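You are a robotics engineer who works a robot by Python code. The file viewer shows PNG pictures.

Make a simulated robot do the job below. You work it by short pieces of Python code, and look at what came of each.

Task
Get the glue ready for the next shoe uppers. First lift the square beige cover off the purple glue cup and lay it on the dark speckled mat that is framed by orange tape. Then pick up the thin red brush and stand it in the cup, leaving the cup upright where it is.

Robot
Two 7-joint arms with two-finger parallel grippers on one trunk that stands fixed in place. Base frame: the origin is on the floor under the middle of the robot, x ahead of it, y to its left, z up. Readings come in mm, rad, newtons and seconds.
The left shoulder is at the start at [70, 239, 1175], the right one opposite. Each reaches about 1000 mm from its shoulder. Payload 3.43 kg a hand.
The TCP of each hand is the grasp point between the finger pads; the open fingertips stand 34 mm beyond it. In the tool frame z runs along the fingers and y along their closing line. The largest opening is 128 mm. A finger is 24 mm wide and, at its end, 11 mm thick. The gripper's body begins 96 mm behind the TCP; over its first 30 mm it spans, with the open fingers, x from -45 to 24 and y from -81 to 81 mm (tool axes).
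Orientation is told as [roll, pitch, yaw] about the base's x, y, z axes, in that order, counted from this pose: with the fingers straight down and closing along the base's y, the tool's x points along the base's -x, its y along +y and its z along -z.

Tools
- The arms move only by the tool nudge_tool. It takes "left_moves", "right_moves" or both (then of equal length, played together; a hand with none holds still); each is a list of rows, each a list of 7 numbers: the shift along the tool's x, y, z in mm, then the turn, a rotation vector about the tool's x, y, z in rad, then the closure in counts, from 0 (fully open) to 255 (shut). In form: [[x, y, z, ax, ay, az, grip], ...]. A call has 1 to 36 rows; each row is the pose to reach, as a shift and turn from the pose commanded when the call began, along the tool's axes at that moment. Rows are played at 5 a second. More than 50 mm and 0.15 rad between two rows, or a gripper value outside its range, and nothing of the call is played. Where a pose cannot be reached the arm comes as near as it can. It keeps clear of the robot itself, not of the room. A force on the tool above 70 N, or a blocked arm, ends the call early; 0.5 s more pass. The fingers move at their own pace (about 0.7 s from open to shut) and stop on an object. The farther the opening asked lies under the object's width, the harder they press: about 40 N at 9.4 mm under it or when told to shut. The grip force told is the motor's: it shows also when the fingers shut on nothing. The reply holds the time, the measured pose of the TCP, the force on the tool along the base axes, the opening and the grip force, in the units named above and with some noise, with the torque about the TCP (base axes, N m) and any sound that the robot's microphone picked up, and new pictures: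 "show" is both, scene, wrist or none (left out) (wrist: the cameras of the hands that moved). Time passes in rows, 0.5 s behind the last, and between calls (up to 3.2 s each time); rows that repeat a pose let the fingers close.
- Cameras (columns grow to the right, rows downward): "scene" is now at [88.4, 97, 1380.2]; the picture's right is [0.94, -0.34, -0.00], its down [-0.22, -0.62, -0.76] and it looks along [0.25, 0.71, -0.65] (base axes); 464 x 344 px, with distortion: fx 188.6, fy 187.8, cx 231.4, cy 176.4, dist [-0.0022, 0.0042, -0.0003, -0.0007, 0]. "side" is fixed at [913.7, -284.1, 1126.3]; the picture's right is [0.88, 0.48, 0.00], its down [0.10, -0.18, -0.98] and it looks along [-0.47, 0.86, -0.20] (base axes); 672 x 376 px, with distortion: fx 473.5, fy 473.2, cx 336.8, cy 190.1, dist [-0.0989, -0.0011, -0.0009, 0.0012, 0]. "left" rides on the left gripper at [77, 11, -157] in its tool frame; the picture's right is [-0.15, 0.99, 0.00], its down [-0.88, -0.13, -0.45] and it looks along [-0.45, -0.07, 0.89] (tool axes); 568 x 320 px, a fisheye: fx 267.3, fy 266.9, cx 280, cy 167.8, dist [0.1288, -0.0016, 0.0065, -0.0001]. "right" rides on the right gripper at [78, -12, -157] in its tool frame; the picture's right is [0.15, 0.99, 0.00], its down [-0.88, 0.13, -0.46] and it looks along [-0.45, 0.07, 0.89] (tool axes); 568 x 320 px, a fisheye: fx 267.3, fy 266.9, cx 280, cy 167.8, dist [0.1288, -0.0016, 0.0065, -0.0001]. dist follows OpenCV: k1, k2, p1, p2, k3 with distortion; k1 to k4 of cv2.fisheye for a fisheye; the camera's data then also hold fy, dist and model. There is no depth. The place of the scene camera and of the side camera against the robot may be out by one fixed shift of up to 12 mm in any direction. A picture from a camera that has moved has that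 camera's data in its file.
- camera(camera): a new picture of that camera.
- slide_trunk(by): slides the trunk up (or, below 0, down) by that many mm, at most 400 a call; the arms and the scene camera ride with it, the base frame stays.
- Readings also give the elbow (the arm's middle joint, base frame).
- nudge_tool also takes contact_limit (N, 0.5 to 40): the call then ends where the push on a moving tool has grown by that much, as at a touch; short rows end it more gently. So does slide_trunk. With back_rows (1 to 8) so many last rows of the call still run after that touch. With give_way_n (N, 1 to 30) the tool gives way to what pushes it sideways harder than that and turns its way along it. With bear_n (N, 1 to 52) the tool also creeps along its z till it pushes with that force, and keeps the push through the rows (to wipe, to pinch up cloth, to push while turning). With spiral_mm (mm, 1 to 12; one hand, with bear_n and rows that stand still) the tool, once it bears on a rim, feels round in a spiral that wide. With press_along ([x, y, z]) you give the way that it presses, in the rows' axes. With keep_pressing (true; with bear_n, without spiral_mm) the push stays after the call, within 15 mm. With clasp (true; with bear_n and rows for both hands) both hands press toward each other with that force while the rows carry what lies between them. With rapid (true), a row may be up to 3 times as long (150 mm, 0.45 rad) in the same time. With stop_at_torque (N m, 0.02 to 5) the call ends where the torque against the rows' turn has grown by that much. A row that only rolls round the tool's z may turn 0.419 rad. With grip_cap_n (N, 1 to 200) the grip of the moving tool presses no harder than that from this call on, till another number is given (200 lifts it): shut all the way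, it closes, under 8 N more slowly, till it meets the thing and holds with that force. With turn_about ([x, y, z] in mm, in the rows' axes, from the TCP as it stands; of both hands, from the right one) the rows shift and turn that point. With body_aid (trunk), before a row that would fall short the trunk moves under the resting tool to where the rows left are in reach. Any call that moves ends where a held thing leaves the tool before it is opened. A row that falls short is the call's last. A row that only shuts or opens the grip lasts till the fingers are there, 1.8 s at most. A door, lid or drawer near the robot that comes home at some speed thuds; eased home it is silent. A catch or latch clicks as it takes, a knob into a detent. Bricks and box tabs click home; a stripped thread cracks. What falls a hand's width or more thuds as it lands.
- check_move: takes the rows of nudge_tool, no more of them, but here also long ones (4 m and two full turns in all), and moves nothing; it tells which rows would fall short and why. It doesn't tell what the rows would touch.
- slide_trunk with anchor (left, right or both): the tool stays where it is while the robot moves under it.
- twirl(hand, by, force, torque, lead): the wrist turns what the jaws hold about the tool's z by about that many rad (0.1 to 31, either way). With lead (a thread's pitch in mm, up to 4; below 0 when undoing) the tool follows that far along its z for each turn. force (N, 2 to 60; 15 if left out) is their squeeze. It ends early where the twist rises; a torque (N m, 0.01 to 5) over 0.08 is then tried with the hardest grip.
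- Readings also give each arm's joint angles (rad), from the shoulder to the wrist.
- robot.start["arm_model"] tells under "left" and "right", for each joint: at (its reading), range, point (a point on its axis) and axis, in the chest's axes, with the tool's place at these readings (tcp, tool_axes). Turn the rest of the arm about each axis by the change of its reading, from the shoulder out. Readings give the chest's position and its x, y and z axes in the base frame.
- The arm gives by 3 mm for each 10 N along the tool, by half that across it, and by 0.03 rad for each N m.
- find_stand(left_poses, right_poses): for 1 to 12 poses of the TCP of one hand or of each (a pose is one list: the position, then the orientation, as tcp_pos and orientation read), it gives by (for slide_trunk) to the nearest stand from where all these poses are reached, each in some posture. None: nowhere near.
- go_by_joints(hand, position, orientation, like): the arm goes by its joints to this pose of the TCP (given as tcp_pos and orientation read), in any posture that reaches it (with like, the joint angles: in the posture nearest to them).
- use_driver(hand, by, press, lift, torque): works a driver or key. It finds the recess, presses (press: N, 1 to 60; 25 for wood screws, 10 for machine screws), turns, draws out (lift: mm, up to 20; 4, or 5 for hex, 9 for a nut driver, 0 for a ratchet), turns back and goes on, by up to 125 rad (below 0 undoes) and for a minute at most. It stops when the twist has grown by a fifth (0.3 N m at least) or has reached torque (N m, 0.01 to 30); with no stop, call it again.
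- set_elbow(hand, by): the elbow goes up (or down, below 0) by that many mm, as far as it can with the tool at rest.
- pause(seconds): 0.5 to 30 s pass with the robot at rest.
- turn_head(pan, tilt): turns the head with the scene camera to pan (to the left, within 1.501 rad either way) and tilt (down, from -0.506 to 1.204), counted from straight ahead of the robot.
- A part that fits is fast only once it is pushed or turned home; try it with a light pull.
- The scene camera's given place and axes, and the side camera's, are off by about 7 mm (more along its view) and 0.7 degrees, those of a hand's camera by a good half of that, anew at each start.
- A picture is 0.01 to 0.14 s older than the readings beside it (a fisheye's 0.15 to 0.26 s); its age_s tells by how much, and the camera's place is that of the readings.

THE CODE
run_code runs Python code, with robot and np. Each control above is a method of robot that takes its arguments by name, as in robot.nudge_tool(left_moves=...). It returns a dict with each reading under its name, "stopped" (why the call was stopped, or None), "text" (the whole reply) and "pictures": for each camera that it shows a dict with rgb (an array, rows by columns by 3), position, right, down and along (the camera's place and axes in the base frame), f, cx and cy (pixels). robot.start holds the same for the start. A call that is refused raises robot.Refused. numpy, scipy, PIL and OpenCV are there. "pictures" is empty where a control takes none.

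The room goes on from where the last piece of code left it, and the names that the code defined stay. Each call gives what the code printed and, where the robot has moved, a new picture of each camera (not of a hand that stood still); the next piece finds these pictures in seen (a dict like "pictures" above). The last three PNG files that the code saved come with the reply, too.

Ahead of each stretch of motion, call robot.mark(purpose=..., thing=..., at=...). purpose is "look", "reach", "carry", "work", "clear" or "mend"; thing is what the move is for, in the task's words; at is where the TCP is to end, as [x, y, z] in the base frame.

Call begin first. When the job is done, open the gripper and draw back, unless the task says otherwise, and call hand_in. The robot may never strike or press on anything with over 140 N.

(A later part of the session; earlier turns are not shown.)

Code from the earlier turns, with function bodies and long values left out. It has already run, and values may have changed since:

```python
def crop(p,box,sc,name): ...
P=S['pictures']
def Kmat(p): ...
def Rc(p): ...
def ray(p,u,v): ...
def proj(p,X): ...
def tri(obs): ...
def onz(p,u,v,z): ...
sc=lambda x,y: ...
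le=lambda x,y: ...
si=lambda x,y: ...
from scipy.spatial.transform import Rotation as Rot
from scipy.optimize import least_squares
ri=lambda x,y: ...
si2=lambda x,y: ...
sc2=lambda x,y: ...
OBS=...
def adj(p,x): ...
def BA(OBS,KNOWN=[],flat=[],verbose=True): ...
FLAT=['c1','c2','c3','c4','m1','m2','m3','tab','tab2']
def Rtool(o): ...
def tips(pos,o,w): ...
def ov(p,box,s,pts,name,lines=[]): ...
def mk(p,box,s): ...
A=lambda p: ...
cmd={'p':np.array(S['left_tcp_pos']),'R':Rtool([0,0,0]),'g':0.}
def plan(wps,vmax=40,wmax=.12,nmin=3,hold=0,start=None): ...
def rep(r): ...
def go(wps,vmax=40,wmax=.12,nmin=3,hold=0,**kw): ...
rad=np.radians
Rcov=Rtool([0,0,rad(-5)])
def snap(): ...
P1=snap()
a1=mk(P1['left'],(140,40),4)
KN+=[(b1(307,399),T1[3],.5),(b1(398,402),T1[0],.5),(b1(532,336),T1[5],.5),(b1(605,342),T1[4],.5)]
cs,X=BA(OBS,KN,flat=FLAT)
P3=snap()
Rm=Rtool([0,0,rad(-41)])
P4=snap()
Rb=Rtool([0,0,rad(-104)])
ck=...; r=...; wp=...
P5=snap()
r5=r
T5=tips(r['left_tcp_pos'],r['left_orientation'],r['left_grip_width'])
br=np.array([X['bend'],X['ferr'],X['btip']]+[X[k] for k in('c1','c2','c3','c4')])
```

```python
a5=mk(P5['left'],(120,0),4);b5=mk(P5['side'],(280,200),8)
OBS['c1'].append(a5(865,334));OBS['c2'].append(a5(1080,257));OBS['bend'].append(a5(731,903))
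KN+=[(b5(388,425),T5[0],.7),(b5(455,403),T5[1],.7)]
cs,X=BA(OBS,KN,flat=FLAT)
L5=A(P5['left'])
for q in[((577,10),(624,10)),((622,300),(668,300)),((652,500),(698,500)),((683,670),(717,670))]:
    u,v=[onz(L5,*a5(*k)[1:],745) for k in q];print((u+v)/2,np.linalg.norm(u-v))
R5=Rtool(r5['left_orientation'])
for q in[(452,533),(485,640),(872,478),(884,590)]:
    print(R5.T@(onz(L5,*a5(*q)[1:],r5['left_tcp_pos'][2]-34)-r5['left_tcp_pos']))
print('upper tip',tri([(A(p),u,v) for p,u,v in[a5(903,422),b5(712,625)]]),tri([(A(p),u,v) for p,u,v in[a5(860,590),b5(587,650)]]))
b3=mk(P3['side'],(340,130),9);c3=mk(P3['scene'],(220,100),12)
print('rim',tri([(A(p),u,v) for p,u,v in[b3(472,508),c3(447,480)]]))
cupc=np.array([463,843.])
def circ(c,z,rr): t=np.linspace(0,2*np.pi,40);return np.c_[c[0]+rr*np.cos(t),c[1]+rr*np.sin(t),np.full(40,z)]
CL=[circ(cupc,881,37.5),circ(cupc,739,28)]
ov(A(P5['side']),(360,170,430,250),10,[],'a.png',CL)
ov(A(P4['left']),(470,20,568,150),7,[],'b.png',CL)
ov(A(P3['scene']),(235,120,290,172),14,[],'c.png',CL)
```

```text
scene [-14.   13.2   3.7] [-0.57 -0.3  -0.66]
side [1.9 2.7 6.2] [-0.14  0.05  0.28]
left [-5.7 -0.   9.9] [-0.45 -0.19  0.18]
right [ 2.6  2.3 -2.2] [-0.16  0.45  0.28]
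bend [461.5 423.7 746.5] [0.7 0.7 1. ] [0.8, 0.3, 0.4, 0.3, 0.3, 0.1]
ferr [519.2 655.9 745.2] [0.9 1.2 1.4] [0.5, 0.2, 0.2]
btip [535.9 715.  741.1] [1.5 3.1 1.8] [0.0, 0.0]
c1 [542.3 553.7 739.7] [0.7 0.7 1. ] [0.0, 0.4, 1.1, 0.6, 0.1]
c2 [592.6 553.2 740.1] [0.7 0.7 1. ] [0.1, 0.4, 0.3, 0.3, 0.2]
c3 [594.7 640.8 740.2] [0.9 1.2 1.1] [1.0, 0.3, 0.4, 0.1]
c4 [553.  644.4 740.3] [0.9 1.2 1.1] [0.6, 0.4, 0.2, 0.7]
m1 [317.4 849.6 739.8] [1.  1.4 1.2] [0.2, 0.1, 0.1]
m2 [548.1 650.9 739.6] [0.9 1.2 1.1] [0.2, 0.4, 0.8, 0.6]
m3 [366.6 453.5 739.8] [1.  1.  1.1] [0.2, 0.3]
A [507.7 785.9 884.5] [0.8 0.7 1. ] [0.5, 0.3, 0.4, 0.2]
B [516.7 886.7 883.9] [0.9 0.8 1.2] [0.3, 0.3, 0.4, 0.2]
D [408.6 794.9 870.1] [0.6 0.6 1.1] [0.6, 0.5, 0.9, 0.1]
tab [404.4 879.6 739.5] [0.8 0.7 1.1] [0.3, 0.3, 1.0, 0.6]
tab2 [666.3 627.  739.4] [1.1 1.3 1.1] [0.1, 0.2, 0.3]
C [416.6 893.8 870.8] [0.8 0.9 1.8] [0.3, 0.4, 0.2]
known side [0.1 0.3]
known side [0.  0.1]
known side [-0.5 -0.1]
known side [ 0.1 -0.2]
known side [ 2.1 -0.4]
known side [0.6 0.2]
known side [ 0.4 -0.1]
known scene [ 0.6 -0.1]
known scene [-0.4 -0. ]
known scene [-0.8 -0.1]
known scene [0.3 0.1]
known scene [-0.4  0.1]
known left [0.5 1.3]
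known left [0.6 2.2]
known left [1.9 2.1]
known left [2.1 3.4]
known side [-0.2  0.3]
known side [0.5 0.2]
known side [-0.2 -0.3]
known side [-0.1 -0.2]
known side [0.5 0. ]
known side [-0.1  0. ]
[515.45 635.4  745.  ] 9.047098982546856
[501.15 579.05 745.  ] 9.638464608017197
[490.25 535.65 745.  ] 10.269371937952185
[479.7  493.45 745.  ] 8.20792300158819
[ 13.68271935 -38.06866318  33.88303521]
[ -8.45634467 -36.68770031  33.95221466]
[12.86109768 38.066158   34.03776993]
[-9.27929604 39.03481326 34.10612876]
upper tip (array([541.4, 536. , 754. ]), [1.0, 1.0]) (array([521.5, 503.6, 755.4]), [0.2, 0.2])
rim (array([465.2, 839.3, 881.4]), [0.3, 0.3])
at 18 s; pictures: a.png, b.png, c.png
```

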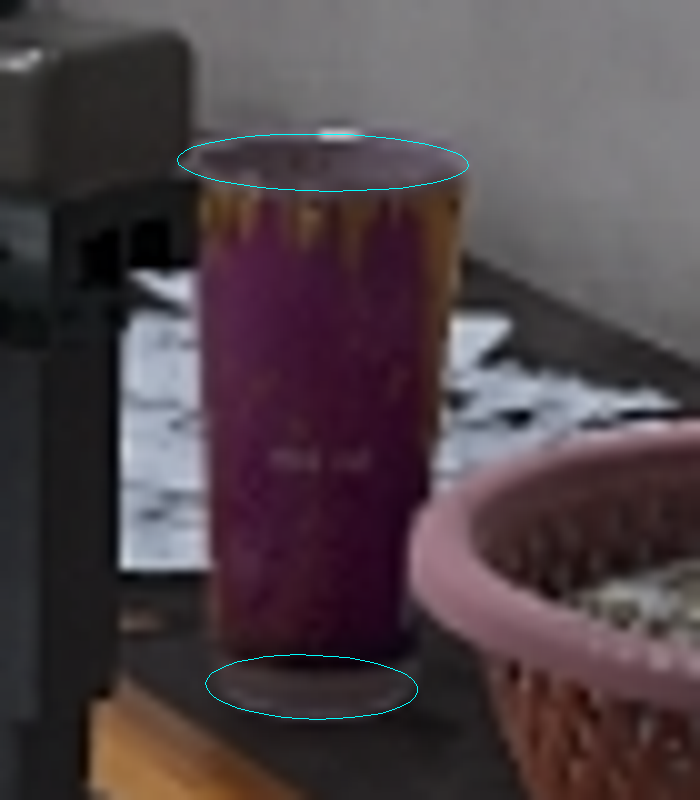

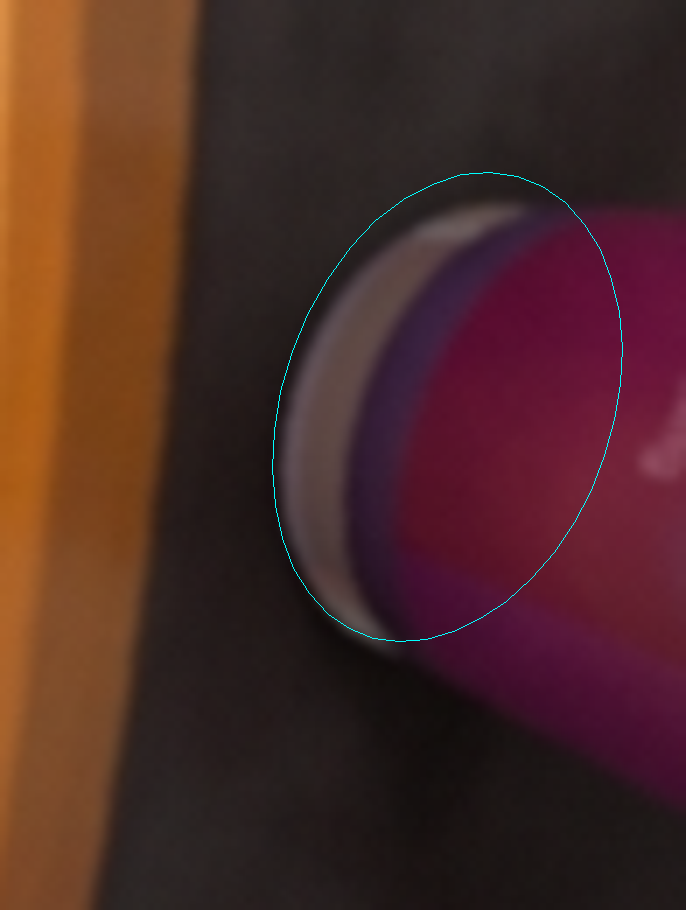

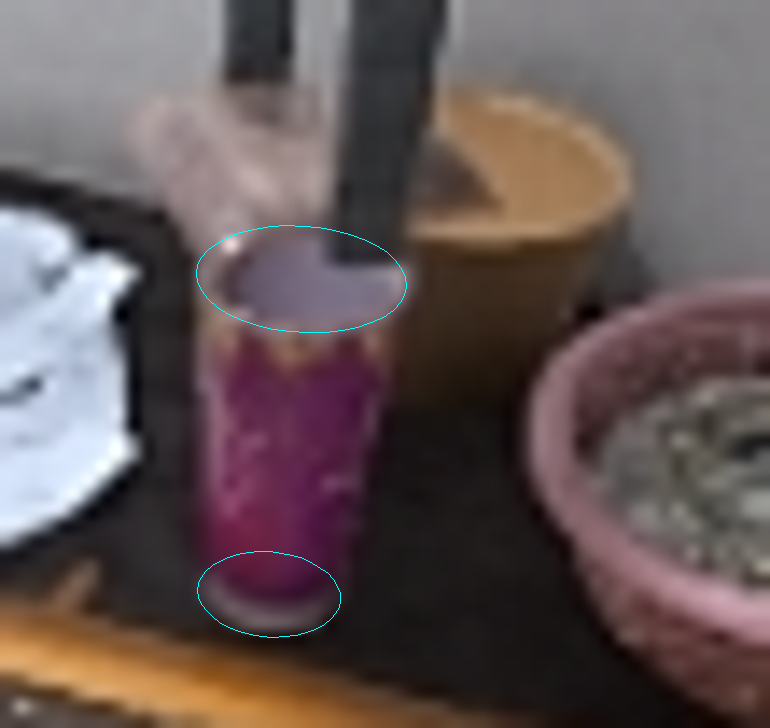

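```python
cupc=np.array([465,841.])
robot.mark(purpose="reach",thing="thin red brush",at=[491.3,541,775])
r=go([([491.3,541,787],Rb,185)],vmax=14,nmin=4,grip_cap_n=25)
if not r['stopped'] and r['left_grip_width']<45:
    r=go([([491.3,541,774.7],Rb,185)],vmax=4,contact_limit=4)
    if not r['stopped']:
        r=go([([491.3,541,774.7],Rb,255)],nmin=1)
P6=snap();r6=r
ov(A(P6['left']),(120,0,440,260),4,[],'a.png')
ov(A(P6['side']),(280,200,430,310),8,[],'b.png')
```

```text
4 rows
time_s: 20.1
left_tcp_pos: [491.1, 539.6, 787.9]
left_orientation: [0.003, -0.005, -1.818]
left_wrist_force: [0.3, -0.9, -0.5]
left_ft_torque: [-0.01, 0.0, -0.04]
left_grip_width: 35.6
left_gripper_force: 0.1
left_joint angles: [0.419, 1.211, -0.511, 1.789, 1.239, -1.571, -1.438]
left_elbow: [164.8, 633.1, 1036.9]
left joints allow a turn about the tool's z of: [1.571, -4.712]
trunk travel left (down, up): [-655.0, 285.0]
chest position: [4.1, 2.3, 1172.6]
chest axes: [[1.0, 0.0, -0.0038], [0.0, 1.0, -0.0021], [0.0038, 0.0021, 1.0]]
head pan, tilt: [1.227, 0.71]
6 rows
time_s: 21.9
left_tcp_pos: [492.2, 539.7, 774.8]
left_orientation: [0.001, -0.005, -1.818]
left_wrist_force: [1.0, 0.0, -0.8]
left_ft_torque: [0.01, -0.01, 0.0]
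left_grip_width: 35.6
left_gripper_force: 0.0
left_joint angles: [0.405, 1.203, -0.52, 1.775, 1.225, -1.55, -1.445]
left_elbow: [163.9, 633.9, 1029.9]
left joints allow a turn about the tool's z of: [1.571, -4.712]
trunk travel left (down, up): [-655.0, 285.0]
chest position: [4.2, 2.3, 1172.6]
chest axes: [[1.0, 0.0, -0.0039], [0.0, 1.0, -0.0021], [0.0039, 0.0021, 1.0]]
head pan, tilt: [1.227, 0.71]
1 rows
time_s: 23.3
left_tcp_pos: [492.7, 539.5, 775.3]
left_orientation: [0.0, -0.001, -1.82]
left_wrist_force: [-0.6, -0.3, 0.3]
left_mean force: [-0.18, 0.14, -0.16]
left_ft_torque: [-0.02, -0.03, 0.02]
left_grip_width: 8.1
left_gripper_force: 27.6
left_joint angles: [0.408, 1.201, -0.522, 1.778, 1.218, -1.553, -1.44]
left_elbow: [163.9, 633.9, 1029.9]
left joints allow a turn about the tool's z of: [1.571, -4.712]
trunk travel left (down, up): [-655.0, 285.0]
chest position: [4.3, 2.3, 1172.6]
chest axes: [[1.0, 0.0, -0.0039], [0.0, 1.0, -0.0022], [0.0039, 0.0022, 1.0]]
head pan, tilt: [1.227, 0.71]
at 23 s; pictures: scene, left, side, a.png, b.png
```

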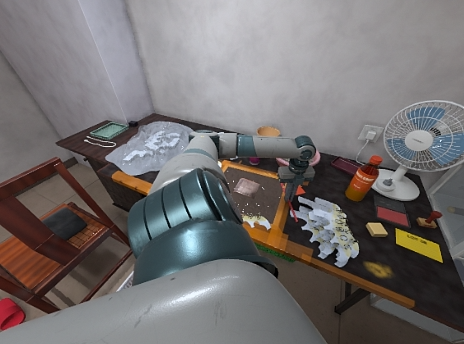

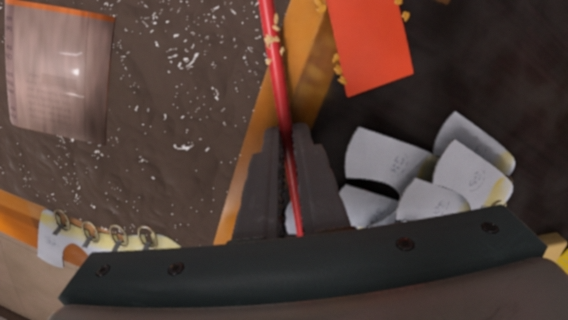

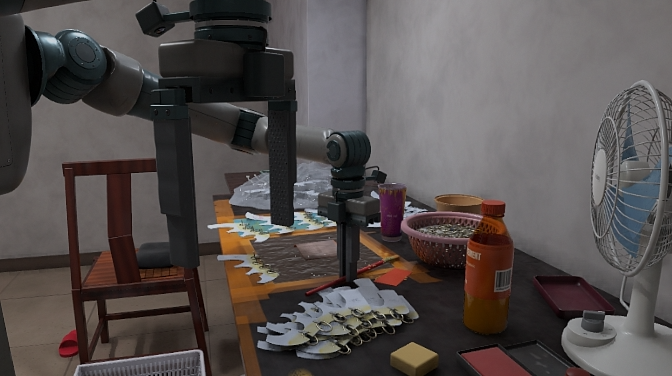

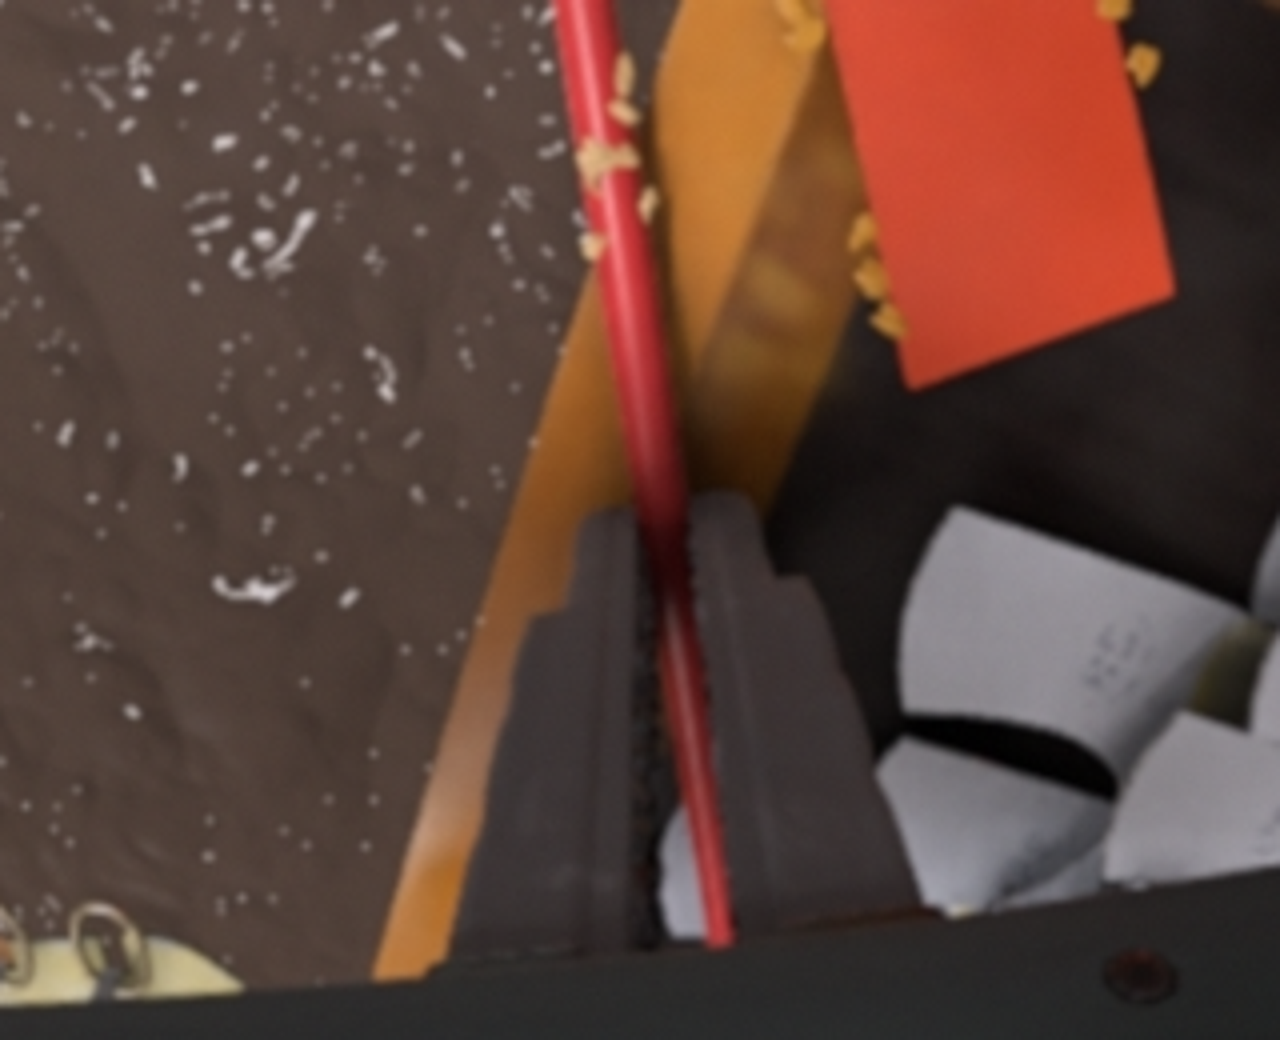

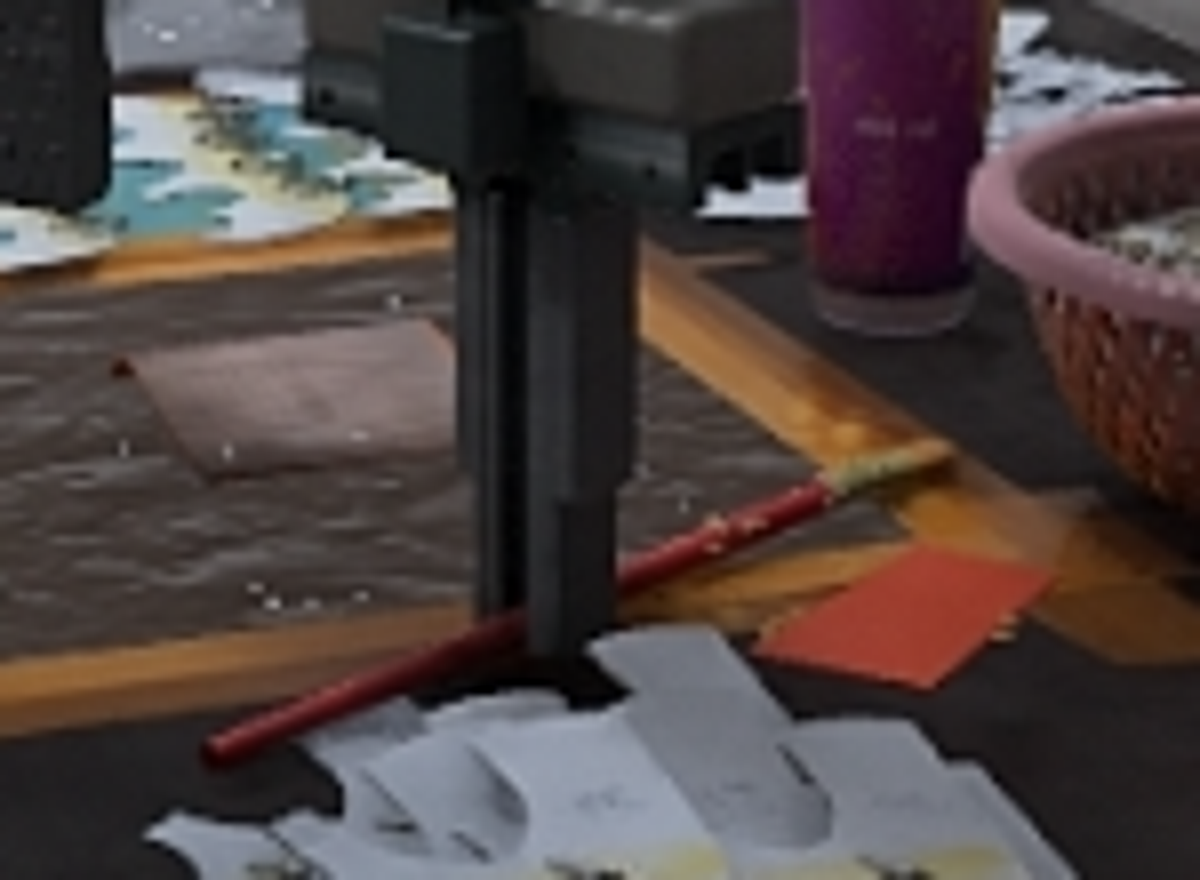

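```python
tipT=np.array([180.,0,31]);endT=np.array([-120.,0,29])
psi=-15
Rz=lambda th,ps:Rtool([0,rad(-th),rad(ps)])
e=np.array([np.cos(rad(psi)),np.sin(rad(psi)),0])
Rp=Rz(80,psi);tip0=np.r_[cupc,915]+10*e;pp=tip0-Rp@tipT;print(pp)
wp=[([491.3,541,830],Rb,255),([482,620,985],Rz(28,-75),255),([474,770,1105],Rz(65,-33),255),(pp,Rp,255)]
rows=plan(wp);print(len(rows));print(robot.check_move(left_moves=rows)['text'])
for q in rows:
    R=cmd['R']@Rot.from_rotvec(q[3:6]).as_matrix();p=cmd['p']+cmd['R']@q[:3];print(p.round(),(p+R@tipT).round(),(p+R@endT).round(),(p+R@[0,0,-236]).round())
Rf=Rz(72,psi);pf=np.r_[cupc,748]-15*e-Rf@tipT;print(pf)
print(robot.check_move(left_moves=plan(wp+[(pf,Rf,255)]))['text'])
```

```text
[ 475.36209645  838.22348462 1097.64848905]
24
every row is in reach
[491. 541. 782.] [535. 716. 751.] [462. 425. 753.] [ 491.  541. 1018.]
[491. 541. 804.] [535. 716. 773.] [462. 425. 775.] [ 491.  541. 1040.]
[491. 541. 836.] [535. 716. 805.] [462. 425. 807.] [ 491.  541. 1072.]
[491. 545. 863.] [529. 720. 827.] [465. 427. 838.] [ 491.  552. 1099.]
[489. 554. 889.] [517. 729. 842.] [471. 434. 871.] [ 490.  576. 1124.]
[488. 567. 914.] [501. 738. 852.] [480. 444. 906.] [ 486.  608. 1146.]
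[486. 581. 936.] [483. 747. 858.] [490. 458. 940.] [ 480.  644. 1164.]
[484. 597. 957.] [465. 753. 864.] [500. 476. 973.] [ 470.  680. 1177.]
[483. 612. 976.] [451. 757. 869.] [ 509.  495. 1002.] [ 459.  712. 1188.]
[482. 626. 993.] [440. 761. 877.] [ 516.  513. 1027.] [ 448.  738. 1198.]
[ 480.  641. 1010.] [432. 764. 885.] [ 522.  532. 1052.] [ 434.  763. 1207.]
[ 479.  656. 1028.] [425. 767. 894.] [ 528.  554. 1078.] [ 418.  786. 1215.]
[ 478.  671. 1045.] [421. 770. 902.] [ 533.  577. 1103.] [ 400.  807. 1222.]
[ 477.  688. 1061.] [418. 773. 911.] [ 536.  602. 1127.] [ 380.  827. 1226.]
[ 476.  704. 1076.] [418. 776. 918.] [ 539.  627. 1149.] [ 361.  844. 1228.]
[ 475.  721. 1088.] [420. 780. 924.] [ 540.  654. 1168.] [ 342.  858. 1227.]
[ 475.  738. 1098.] [423. 784. 928.] [ 540.  680. 1184.] [ 324.  870. 1222.]
[ 474.  755. 1103.] [428. 790. 930.] [ 540.  706. 1195.] [ 307.  880. 1215.]
[ 474.  772. 1105.] [435. 797. 928.] [ 538.  731. 1202.] [ 293.  887. 1203.]
[ 474.  789. 1105.] [443. 806. 926.] [ 536.  757. 1207.] [ 279.  893. 1189.]
[ 474.  807. 1104.] [453. 816. 923.] [ 532.  781. 1210.] [ 267.  896. 1173.]
[ 475.  824. 1101.] [465. 828. 919.] [ 527.  806. 1212.] [ 257.  898. 1155.]
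[ 475.  835. 1099.] [472. 836. 916.] [ 524.  821. 1211.] [ 252.  898. 1143.]
[ 475.  838. 1098.] [475. 838. 915.] [ 523.  825. 1211.] [ 251.  898. 1139.]
[475.76071023 838.11667638 928.76969976]
every row is in reach
at 23 s; pictures: scene, side
```

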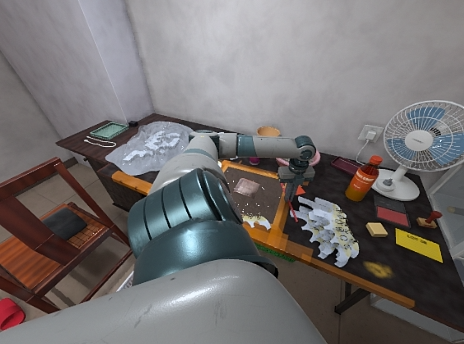

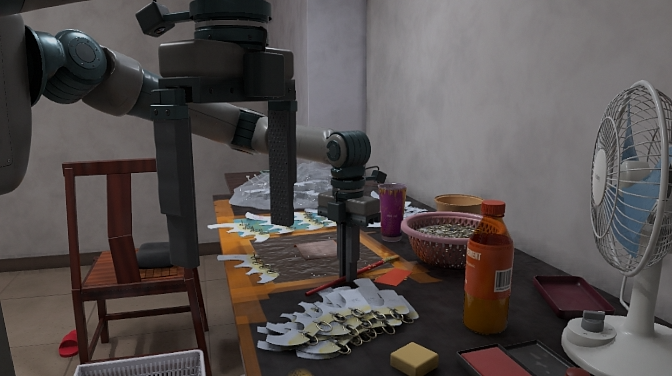

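```python
L1=A(P1['left']);L0=A(P['left'])
ob=[(L1,)+a1(*q)[1:] for q in[(140,780),(230,590),(420,532),(620,565),(785,750)]]+[(L0,)+le(*q)[1:] for q in[(548,780),(600,630),(830,525),(980,640)]]+[(A(P['scene']),)+sc(*q)[1:] for q in[(436,240),(723,280),(570,181),(600,350)]]
def f(v):
    o=[]
    for p,u,w in ob:
        a_,d=ray(p,u,w);x=a_+d*(v[2]-a_[2])/d[2];o.append(np.linalg.norm(x[:2]-v[:2])-v[3])
    return o
s=least_squares(f,[650,770,820,110]);bk=s.x;print(bk,np.round(s.fun,1))
wp=[([490,539,800],Rb,255),([482,540,870],Rz(5,-97),255),([478,615,1000],Rz(28,-73),255),([474,770,1110],Rz(65,-33),255),(pp,Rp,255)]
rows=plan(wp);ck=robot.check_move(left_moves=rows)['text'];print(len(rows),ck)
m=[]
for q in rows:
    R=cmd['R']@Rot.from_rotvec(q[3:6]).as_matrix();t=cmd['p']+cmd['R']@q[:3]+R@tipT
    m.append((np.hypot(max(0,np.linalg.norm(t[:2]-bk[:2])-bk[3]),max(0,t[2]-bk[2])),np.hypot(max(0,np.linalg.norm(t[:2]-cupc)-38),max(0,t[2]-882))))
print(np.round(m).T)
if 'every row' in ck and np.min(m)>15:
    robot.mark(purpose="carry",thing="thin red brush",at=[float(x) for x in pf.round()])
    r=go(wp)
    P7=snap();r7=r;R7=Rtool(r['left_orientation']);p7=np.array(r['left_tcp_pos'])
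    B=np.array([p7+R7@tipT,p7+R7@endT]);CL=[circ(cupc,881.5,37),circ(cupc,740,27)]
    ov(A(P7['side']),(340,60,460,250),6,B,'a.png',CL)
    ov(A(P7['scene']),(200,30,320,180),7,B,'b.png',CL)
```

```text
[650.58268243 751.25608999 820.97832998 122.03495089] [-3.5 -0.5 -0.4  0.8 -2.7 -1.4  3.6 -0.1 -3.  -1.9 -4.5  7.7  6. ]
20 every row is in reach
[[  0.   2.  20.  40.  61.  81.  99. 113. 126. 137. 146. 153. 156. 156.
  154. 147. 139. 129. 122. 120.]
 [106. 106.  97.  90.  80.  69.  60.  55.  55.  57.  60.  62.  63.  62.
   58.  51.  46.  40.  35.  33.]]
at 23 s; pictures: scene, side
```

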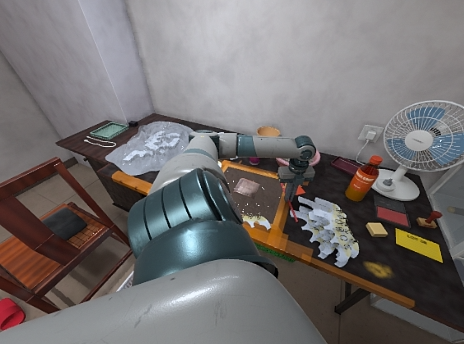

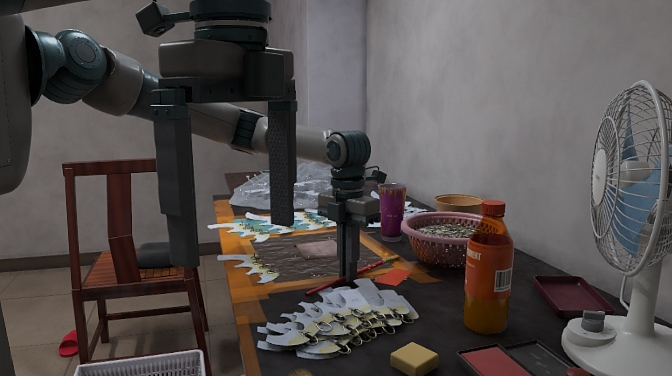

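```python
robot.mark(purpose="carry",thing="thin red brush",at=[float(x) for x in pf.round()])
r=go(wp)
P7=snap();r7=r;R7=Rtool(r['left_orientation']);p7=np.array(r['left_tcp_pos'])
B=np.array([p7+R7@tipT,p7+R7@endT]);CL=[circ(cupc,881.5,37),circ(cupc,740,27)];print(B)
ov(A(P7['side']),(340,60,460,250),6,B,'a.png',CL)
ov(A(P7['scene']),(200,30,320,180),7,B,'b.png',CL)
```

```text
20 rows
time_s: 28.2
left_tcp_pos: [474.5, 838.0, 1097.0]
left_orientation: [-0.017, -1.392, -0.239]
left_wrist_force: [0.6, 0.1, 0.2]
left_ft_torque: [0.01, -0.03, 0.01]
left_grip_width: 8.1
left_gripper_force: 28.5
left_joint angles: [1.819, 1.817, -1.798, 1.15, 2.869, -0.927, -1.452]
left_elbow: [1.0, 662.2, 1150.1]
left joints allow a turn about the tool's z of: [1.745, -4.363]
trunk travel left (down, up): [-655.0, 285.0]
chest position: [4.0, 3.9, 1172.9]
chest axes: [[1.0, -0.0001, -0.003], [0.0001, 1.0, -0.0028], [0.003, 0.0028, 1.0]]
head pan, tilt: [1.227, 0.71]
[[ 472.90745651  837.84564248  914.35706973]
 [ 522.84060814  825.71406982 1209.9302507 ]]
at 28 s; pictures: scene, left, side, a.png, b.png
```

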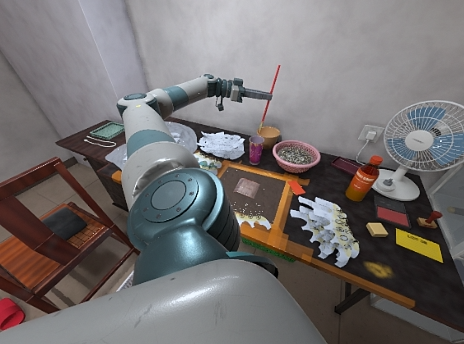

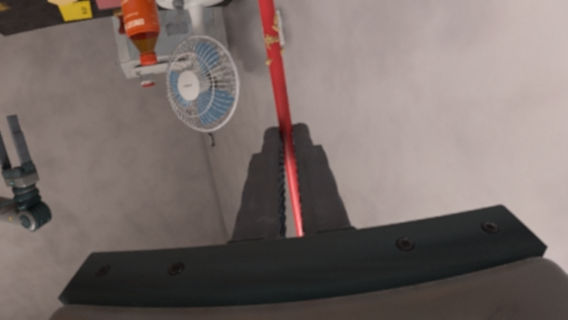

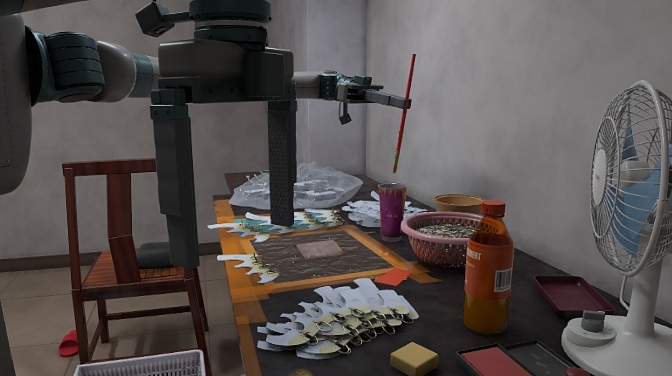

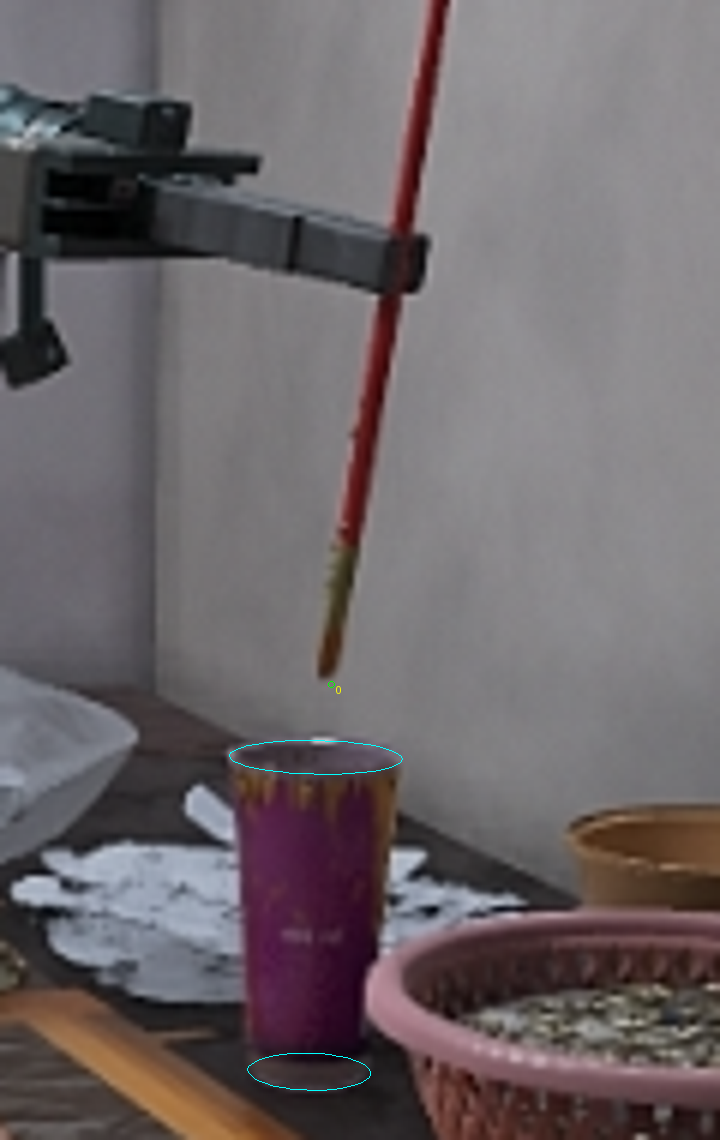

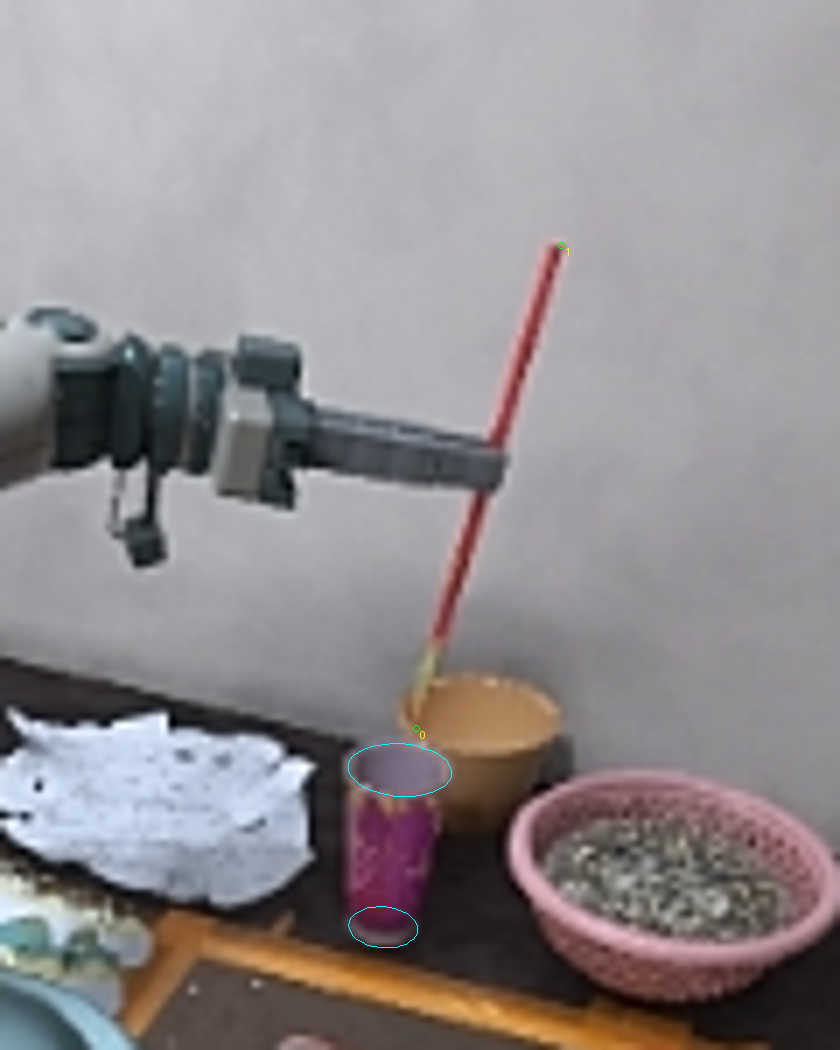

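```python
a7=mk(P7['side'],(340,60),6);c7=mk(P7['scene'],(200,30),7)
t,er=tri([(A(p),u,v) for p,u,v in[a7(326,679),c7(411,724)]]);print(t,er,R7.T@(t-p7))
print('rim',tri([(A(p),u,v) for p,u,v in[a7(316,757),c7(397,769)]]))
tipT=np.array([178.,0,29])
Rf=Rz(76,psi)
pm=np.r_[cupc,850]+7*e-Rf@tipT;pf=np.r_[cupc,739]-13*e-Rf@tipT;print(pm,pf)
ck=robot.check_move(left_moves=plan([(pm,Rf,255),(pf,Rf,255)]))['text'];print(ck)
if 'every row' in ck:
    r=go([(pm,Rf,255)],vmax=18)
    print('tip',np.array(r['left_tcp_pos'])+Rtool(r['left_orientation'])@tipT)
    if not r['stopped'] and np.linalg.norm(np.array(r['left_tcp_pos'])-pm)<5:
        r=go([(pf,Rf,255)],vmax=8,contact_limit=2)
    P8=snap();r8=r;R8=Rtool(r['left_orientation']);p8=np.array(r['left_tcp_pos'])
    B=np.array([p8+R8@tipT,p8+R8@endT]);print(B)
    ov(A(P8['side']),(340,100,460,250),7,B,'a.png',CL)
    ov(A(P8['scene']),(200,70,320,180),8,B,'b.png',CL)
```

```text
[469.4 840.4 916.5] [0.5, 0.5] [178.60482702   1.57758785  26.64295368]
rim (array([463.9, 843.5, 880.8]), [0.2, 0.2])
[ 486.17649548  835.32577514 1029.72837425] [466.85797895 840.50215604 918.72837425]
every row is in reach
6 rows
time_s: 30.7
left_tcp_pos: [486.6, 833.6, 1029.2]
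left_orientation: [-0.007, -1.328, -0.253]
left_wrist_force: [-0.6, 0.4, -0.3]
left_ft_torque: [-0.04, 0.02, 0.03]
left_grip_width: 8.1
left_gripper_force: 28.1
left_joint angles: [2.187, 1.826, -2.159, 1.129, 2.738, -0.916, -1.45]
left_elbow: [12.2, 660.6, 1116.2]
left joints allow a turn about the tool's z of: [1.745, -4.538]
trunk travel left (down, up): [-655.0, 285.0]
chest position: [3.6, 4.6, 1175.0]
chest axes: [[1.0, 0.0, -0.0031], [0.0, 1.0, -0.0028], [0.0031, 0.0028, 1.0]]
head pan, tilt: [1.227, 0.71]
tip [472.36976373 837.06941188 849.44888441]
15 rows
time_s: 36.1
left_tcp_pos: [466.6, 837.9, 924.2]
left_orientation: [-0.014, -1.327, -0.247]
left_wrist_force: [0.2, 0.2, 0.4]
left_ft_torque: [-0.02, -0.06, -0.02]
left_grip_width: 8.1
left_gripper_force: 27.8
left_joint angles: [2.728, 2.007, -2.482, 0.997, 2.45, -1.054, -1.491]
left_elbow: [27.0, 636.4, 1015.8]
left joints allow a turn about the tool's z of: [1.571, -4.538]
trunk travel left (down, up): [-655.0, 285.0]
chest position: [3.8, 4.7, 1174.9]
chest axes: [[1.0, 0.0, -0.0032], [0.0, 1.0, -0.0029], [0.0032, 0.0029, 1.0]]
head pan, tilt: [1.227, 0.71]
stopped in row 15 (left hand): the force on the tool changed by as much as was asked; the commanded pose now lies on the row's line, as far along as the tool got
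[[ 452.12327942  841.13159315  744.46413444]
 [ 521.87385919  823.544071   1033.65185148]]
at 36 s; pictures: scene, left, side, a.png, b.png
```

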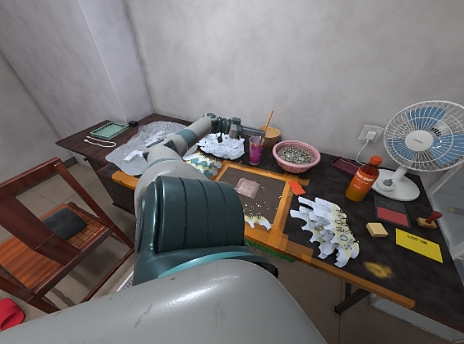

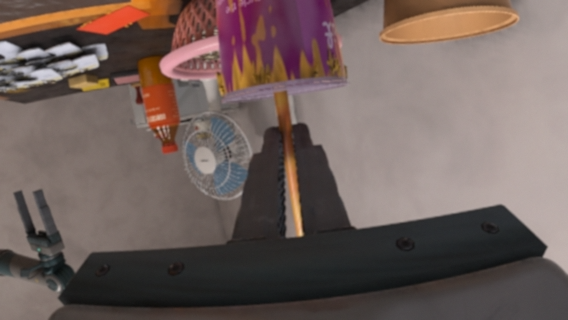

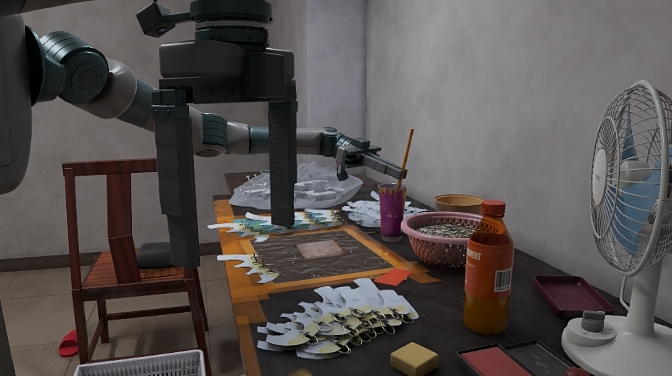

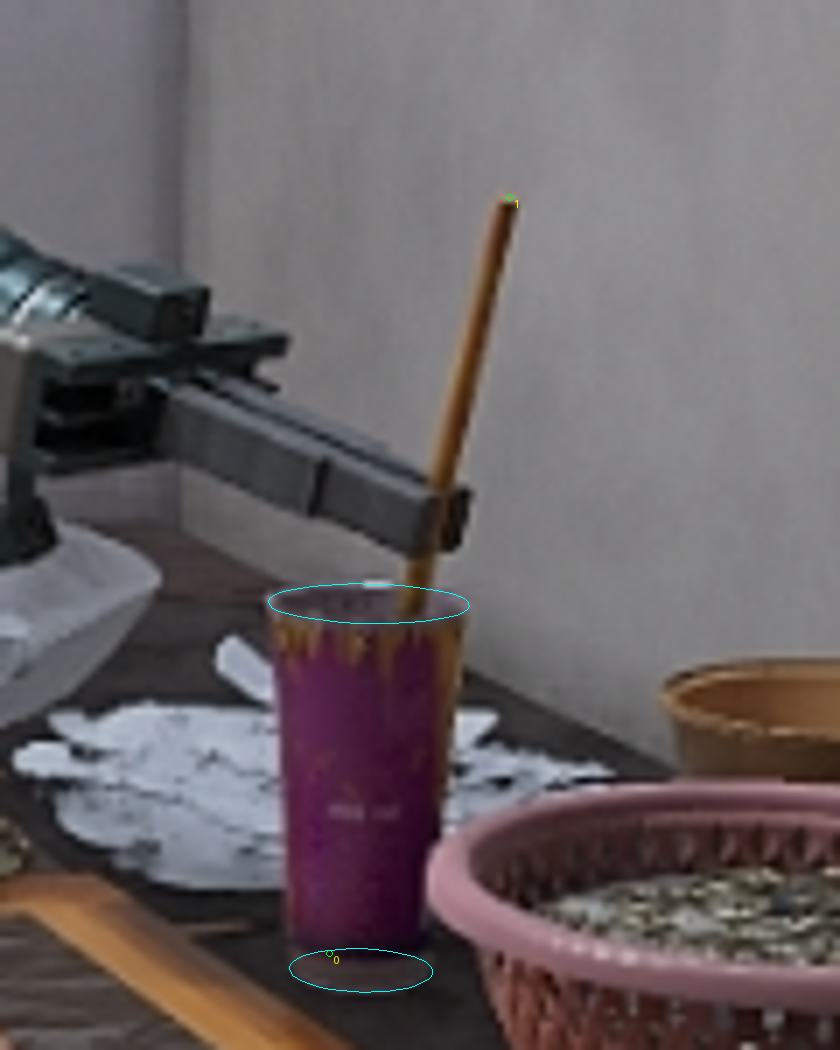

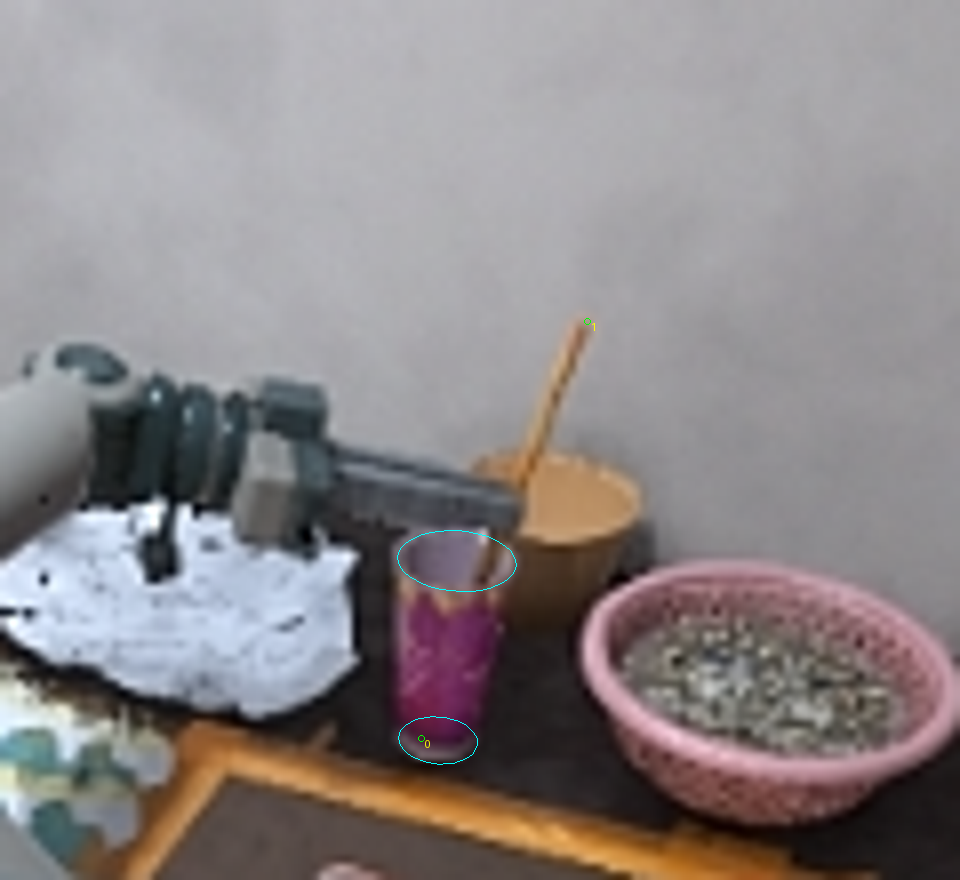

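```python
pc=cmd['p']-110*cmd['R'][:,2]+[0,0,50]
robot.mark(purpose="clear",thing="thin red brush",at=[float(x) for x in pc.round()])
cmd['g']=155
r=go([(cmd['p'],cmd['R'],155)],nmin=1)
if r['left_grip_width']>35:
    r=go([(cmd['p']-45*cmd['R'][:,2]+[0,0,8],cmd['R'],130),(pc,cmd['R'],0)],vmax=25)
P9=snap()
ov(A(P9['side']),(280,100,460,290),6,[],'a.png',CL)
ov(A(P9['scene']),(200,80,360,270),6,[],'b.png',CL)
```

```text
1 rows
time_s: 36.9
left_tcp_pos: [464.8, 837.4, 925.1]
left_orientation: [-0.015, -1.325, -0.247]
left_wrist_force: [-0.3, 0.1, -0.5]
left_mean force: [0.06, -0.08, 0.14]
left_ft_torque: [-0.03, 0.03, 0.03]
left_grip_width: 49.8
left_gripper_force: 0.0
left_joint angles: [2.721, 2.007, -2.477, 1.0, 2.449, -1.054, -1.489]
left_elbow: [29.2, 636.4, 1014.8]
left joints allow a turn about the tool's z of: [1.571, -4.538]
trunk travel left (down, up): [-655.0, 285.0]
chest position: [3.6, 4.6, 1175.0]
chest axes: [[1.0, 0.0, -0.0031], [0.0, 1.0, -0.0028], [0.0031, 0.0028, 1.0]]
head pan, tilt: [1.227, 0.71]
8 rows
time_s: 39.0
left_tcp_pos: [362.6, 865.3, 1001.3]
left_orientation: [-0.011, -1.323, -0.253]
left_wrist_force: [0.4, -0.3, 0.1]
left_ft_torque: [-0.02, -0.01, 0.02]
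left_grip_width: 127.8
left_gripper_force: 0.1
left_joint angles: [2.382, 2.042, -2.0, 1.049, 2.393, -1.239, -1.379]
left_elbow: [-35.6, 638.3, 1043.2]
left joints allow a turn about the tool's z of: [1.745, -4.538]
trunk travel left (down, up): [-655.0, 285.0]
chest position: [3.2, 4.6, 1175.0]
chest axes: [[1.0, 0.0, -0.0027], [0.0, 1.0, -0.0028], [0.0027, 0.0028, 1.0]]
head pan, tilt: [1.227, 0.71]
at 39 s; pictures: scene, left, side, a.png, b.png
```

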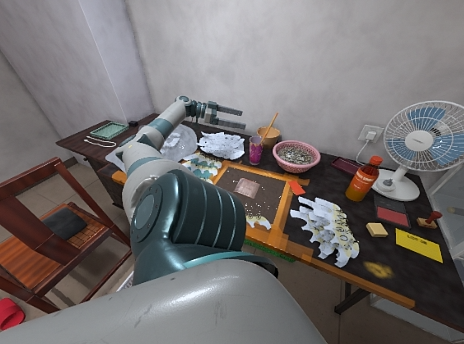

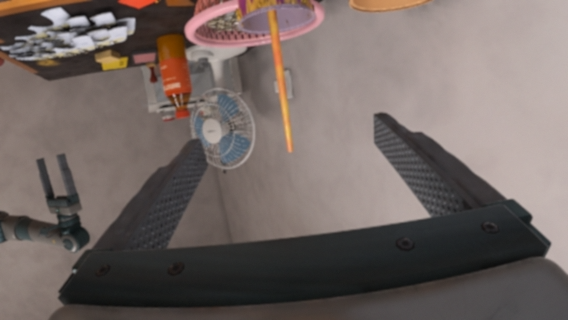

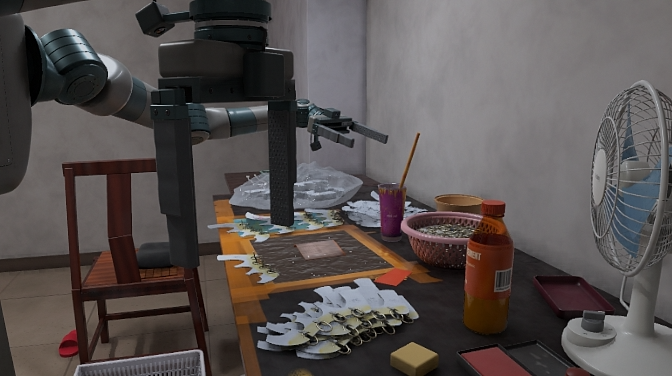

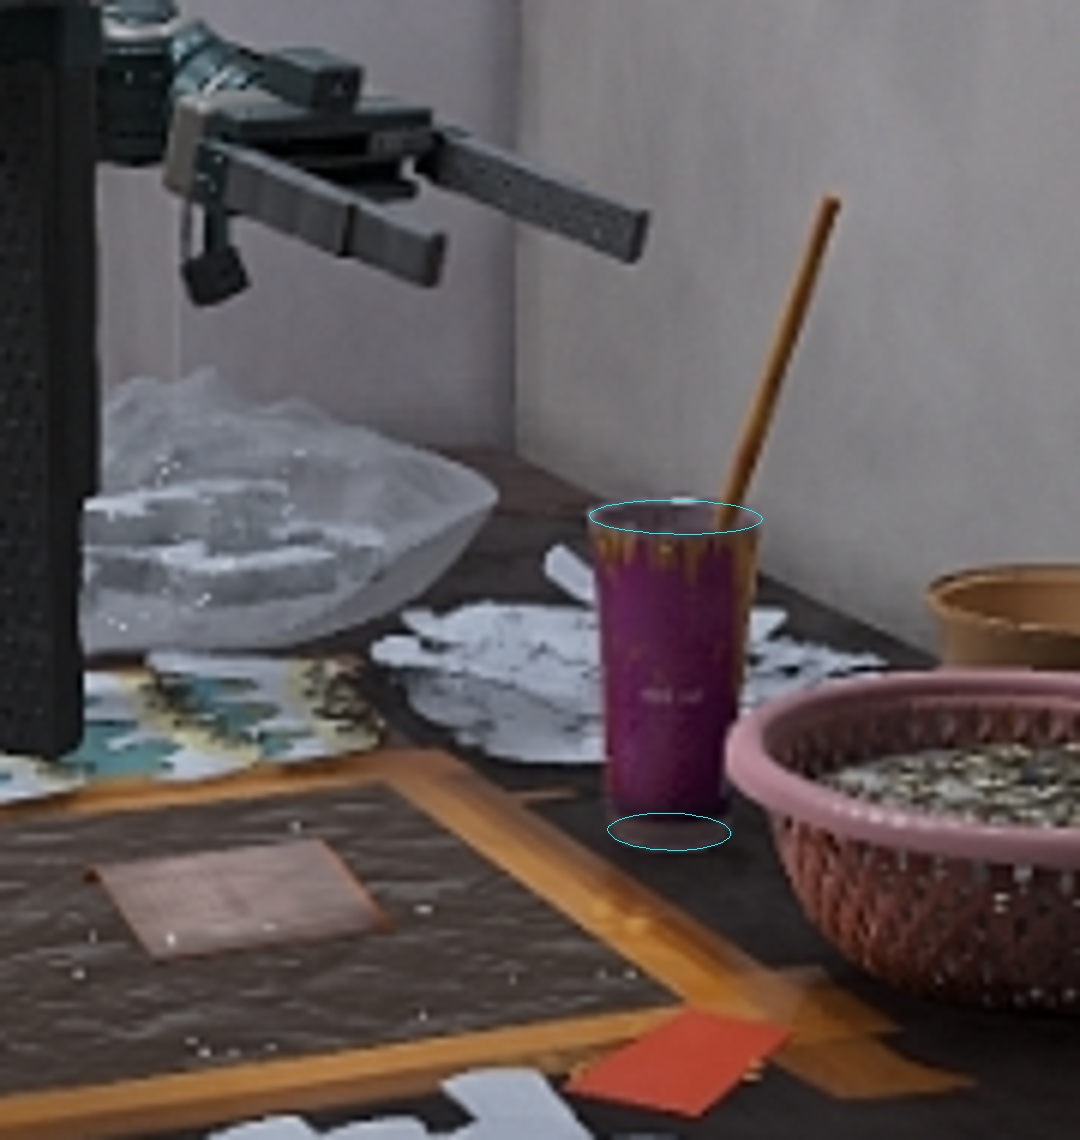

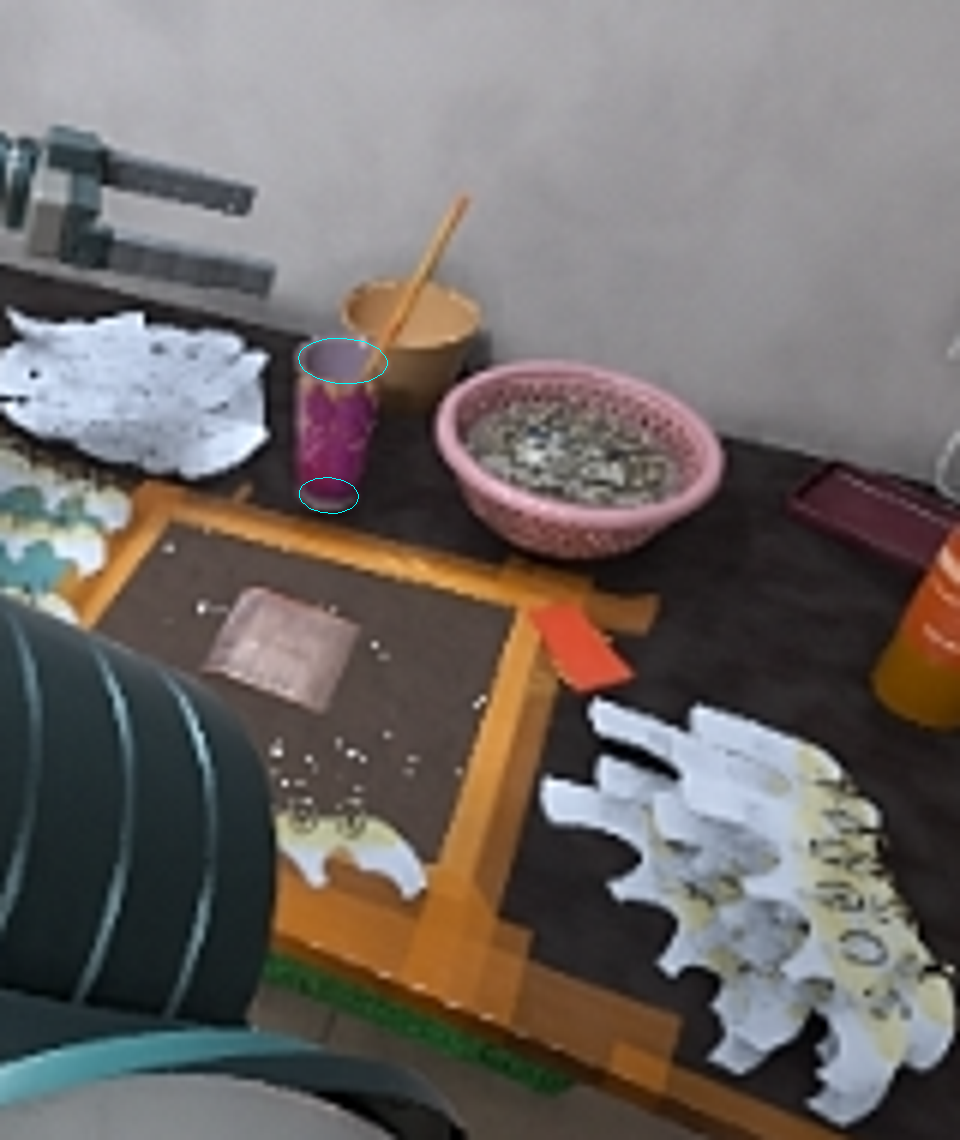

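Request:
hand_in()

```text
Handed in.
```

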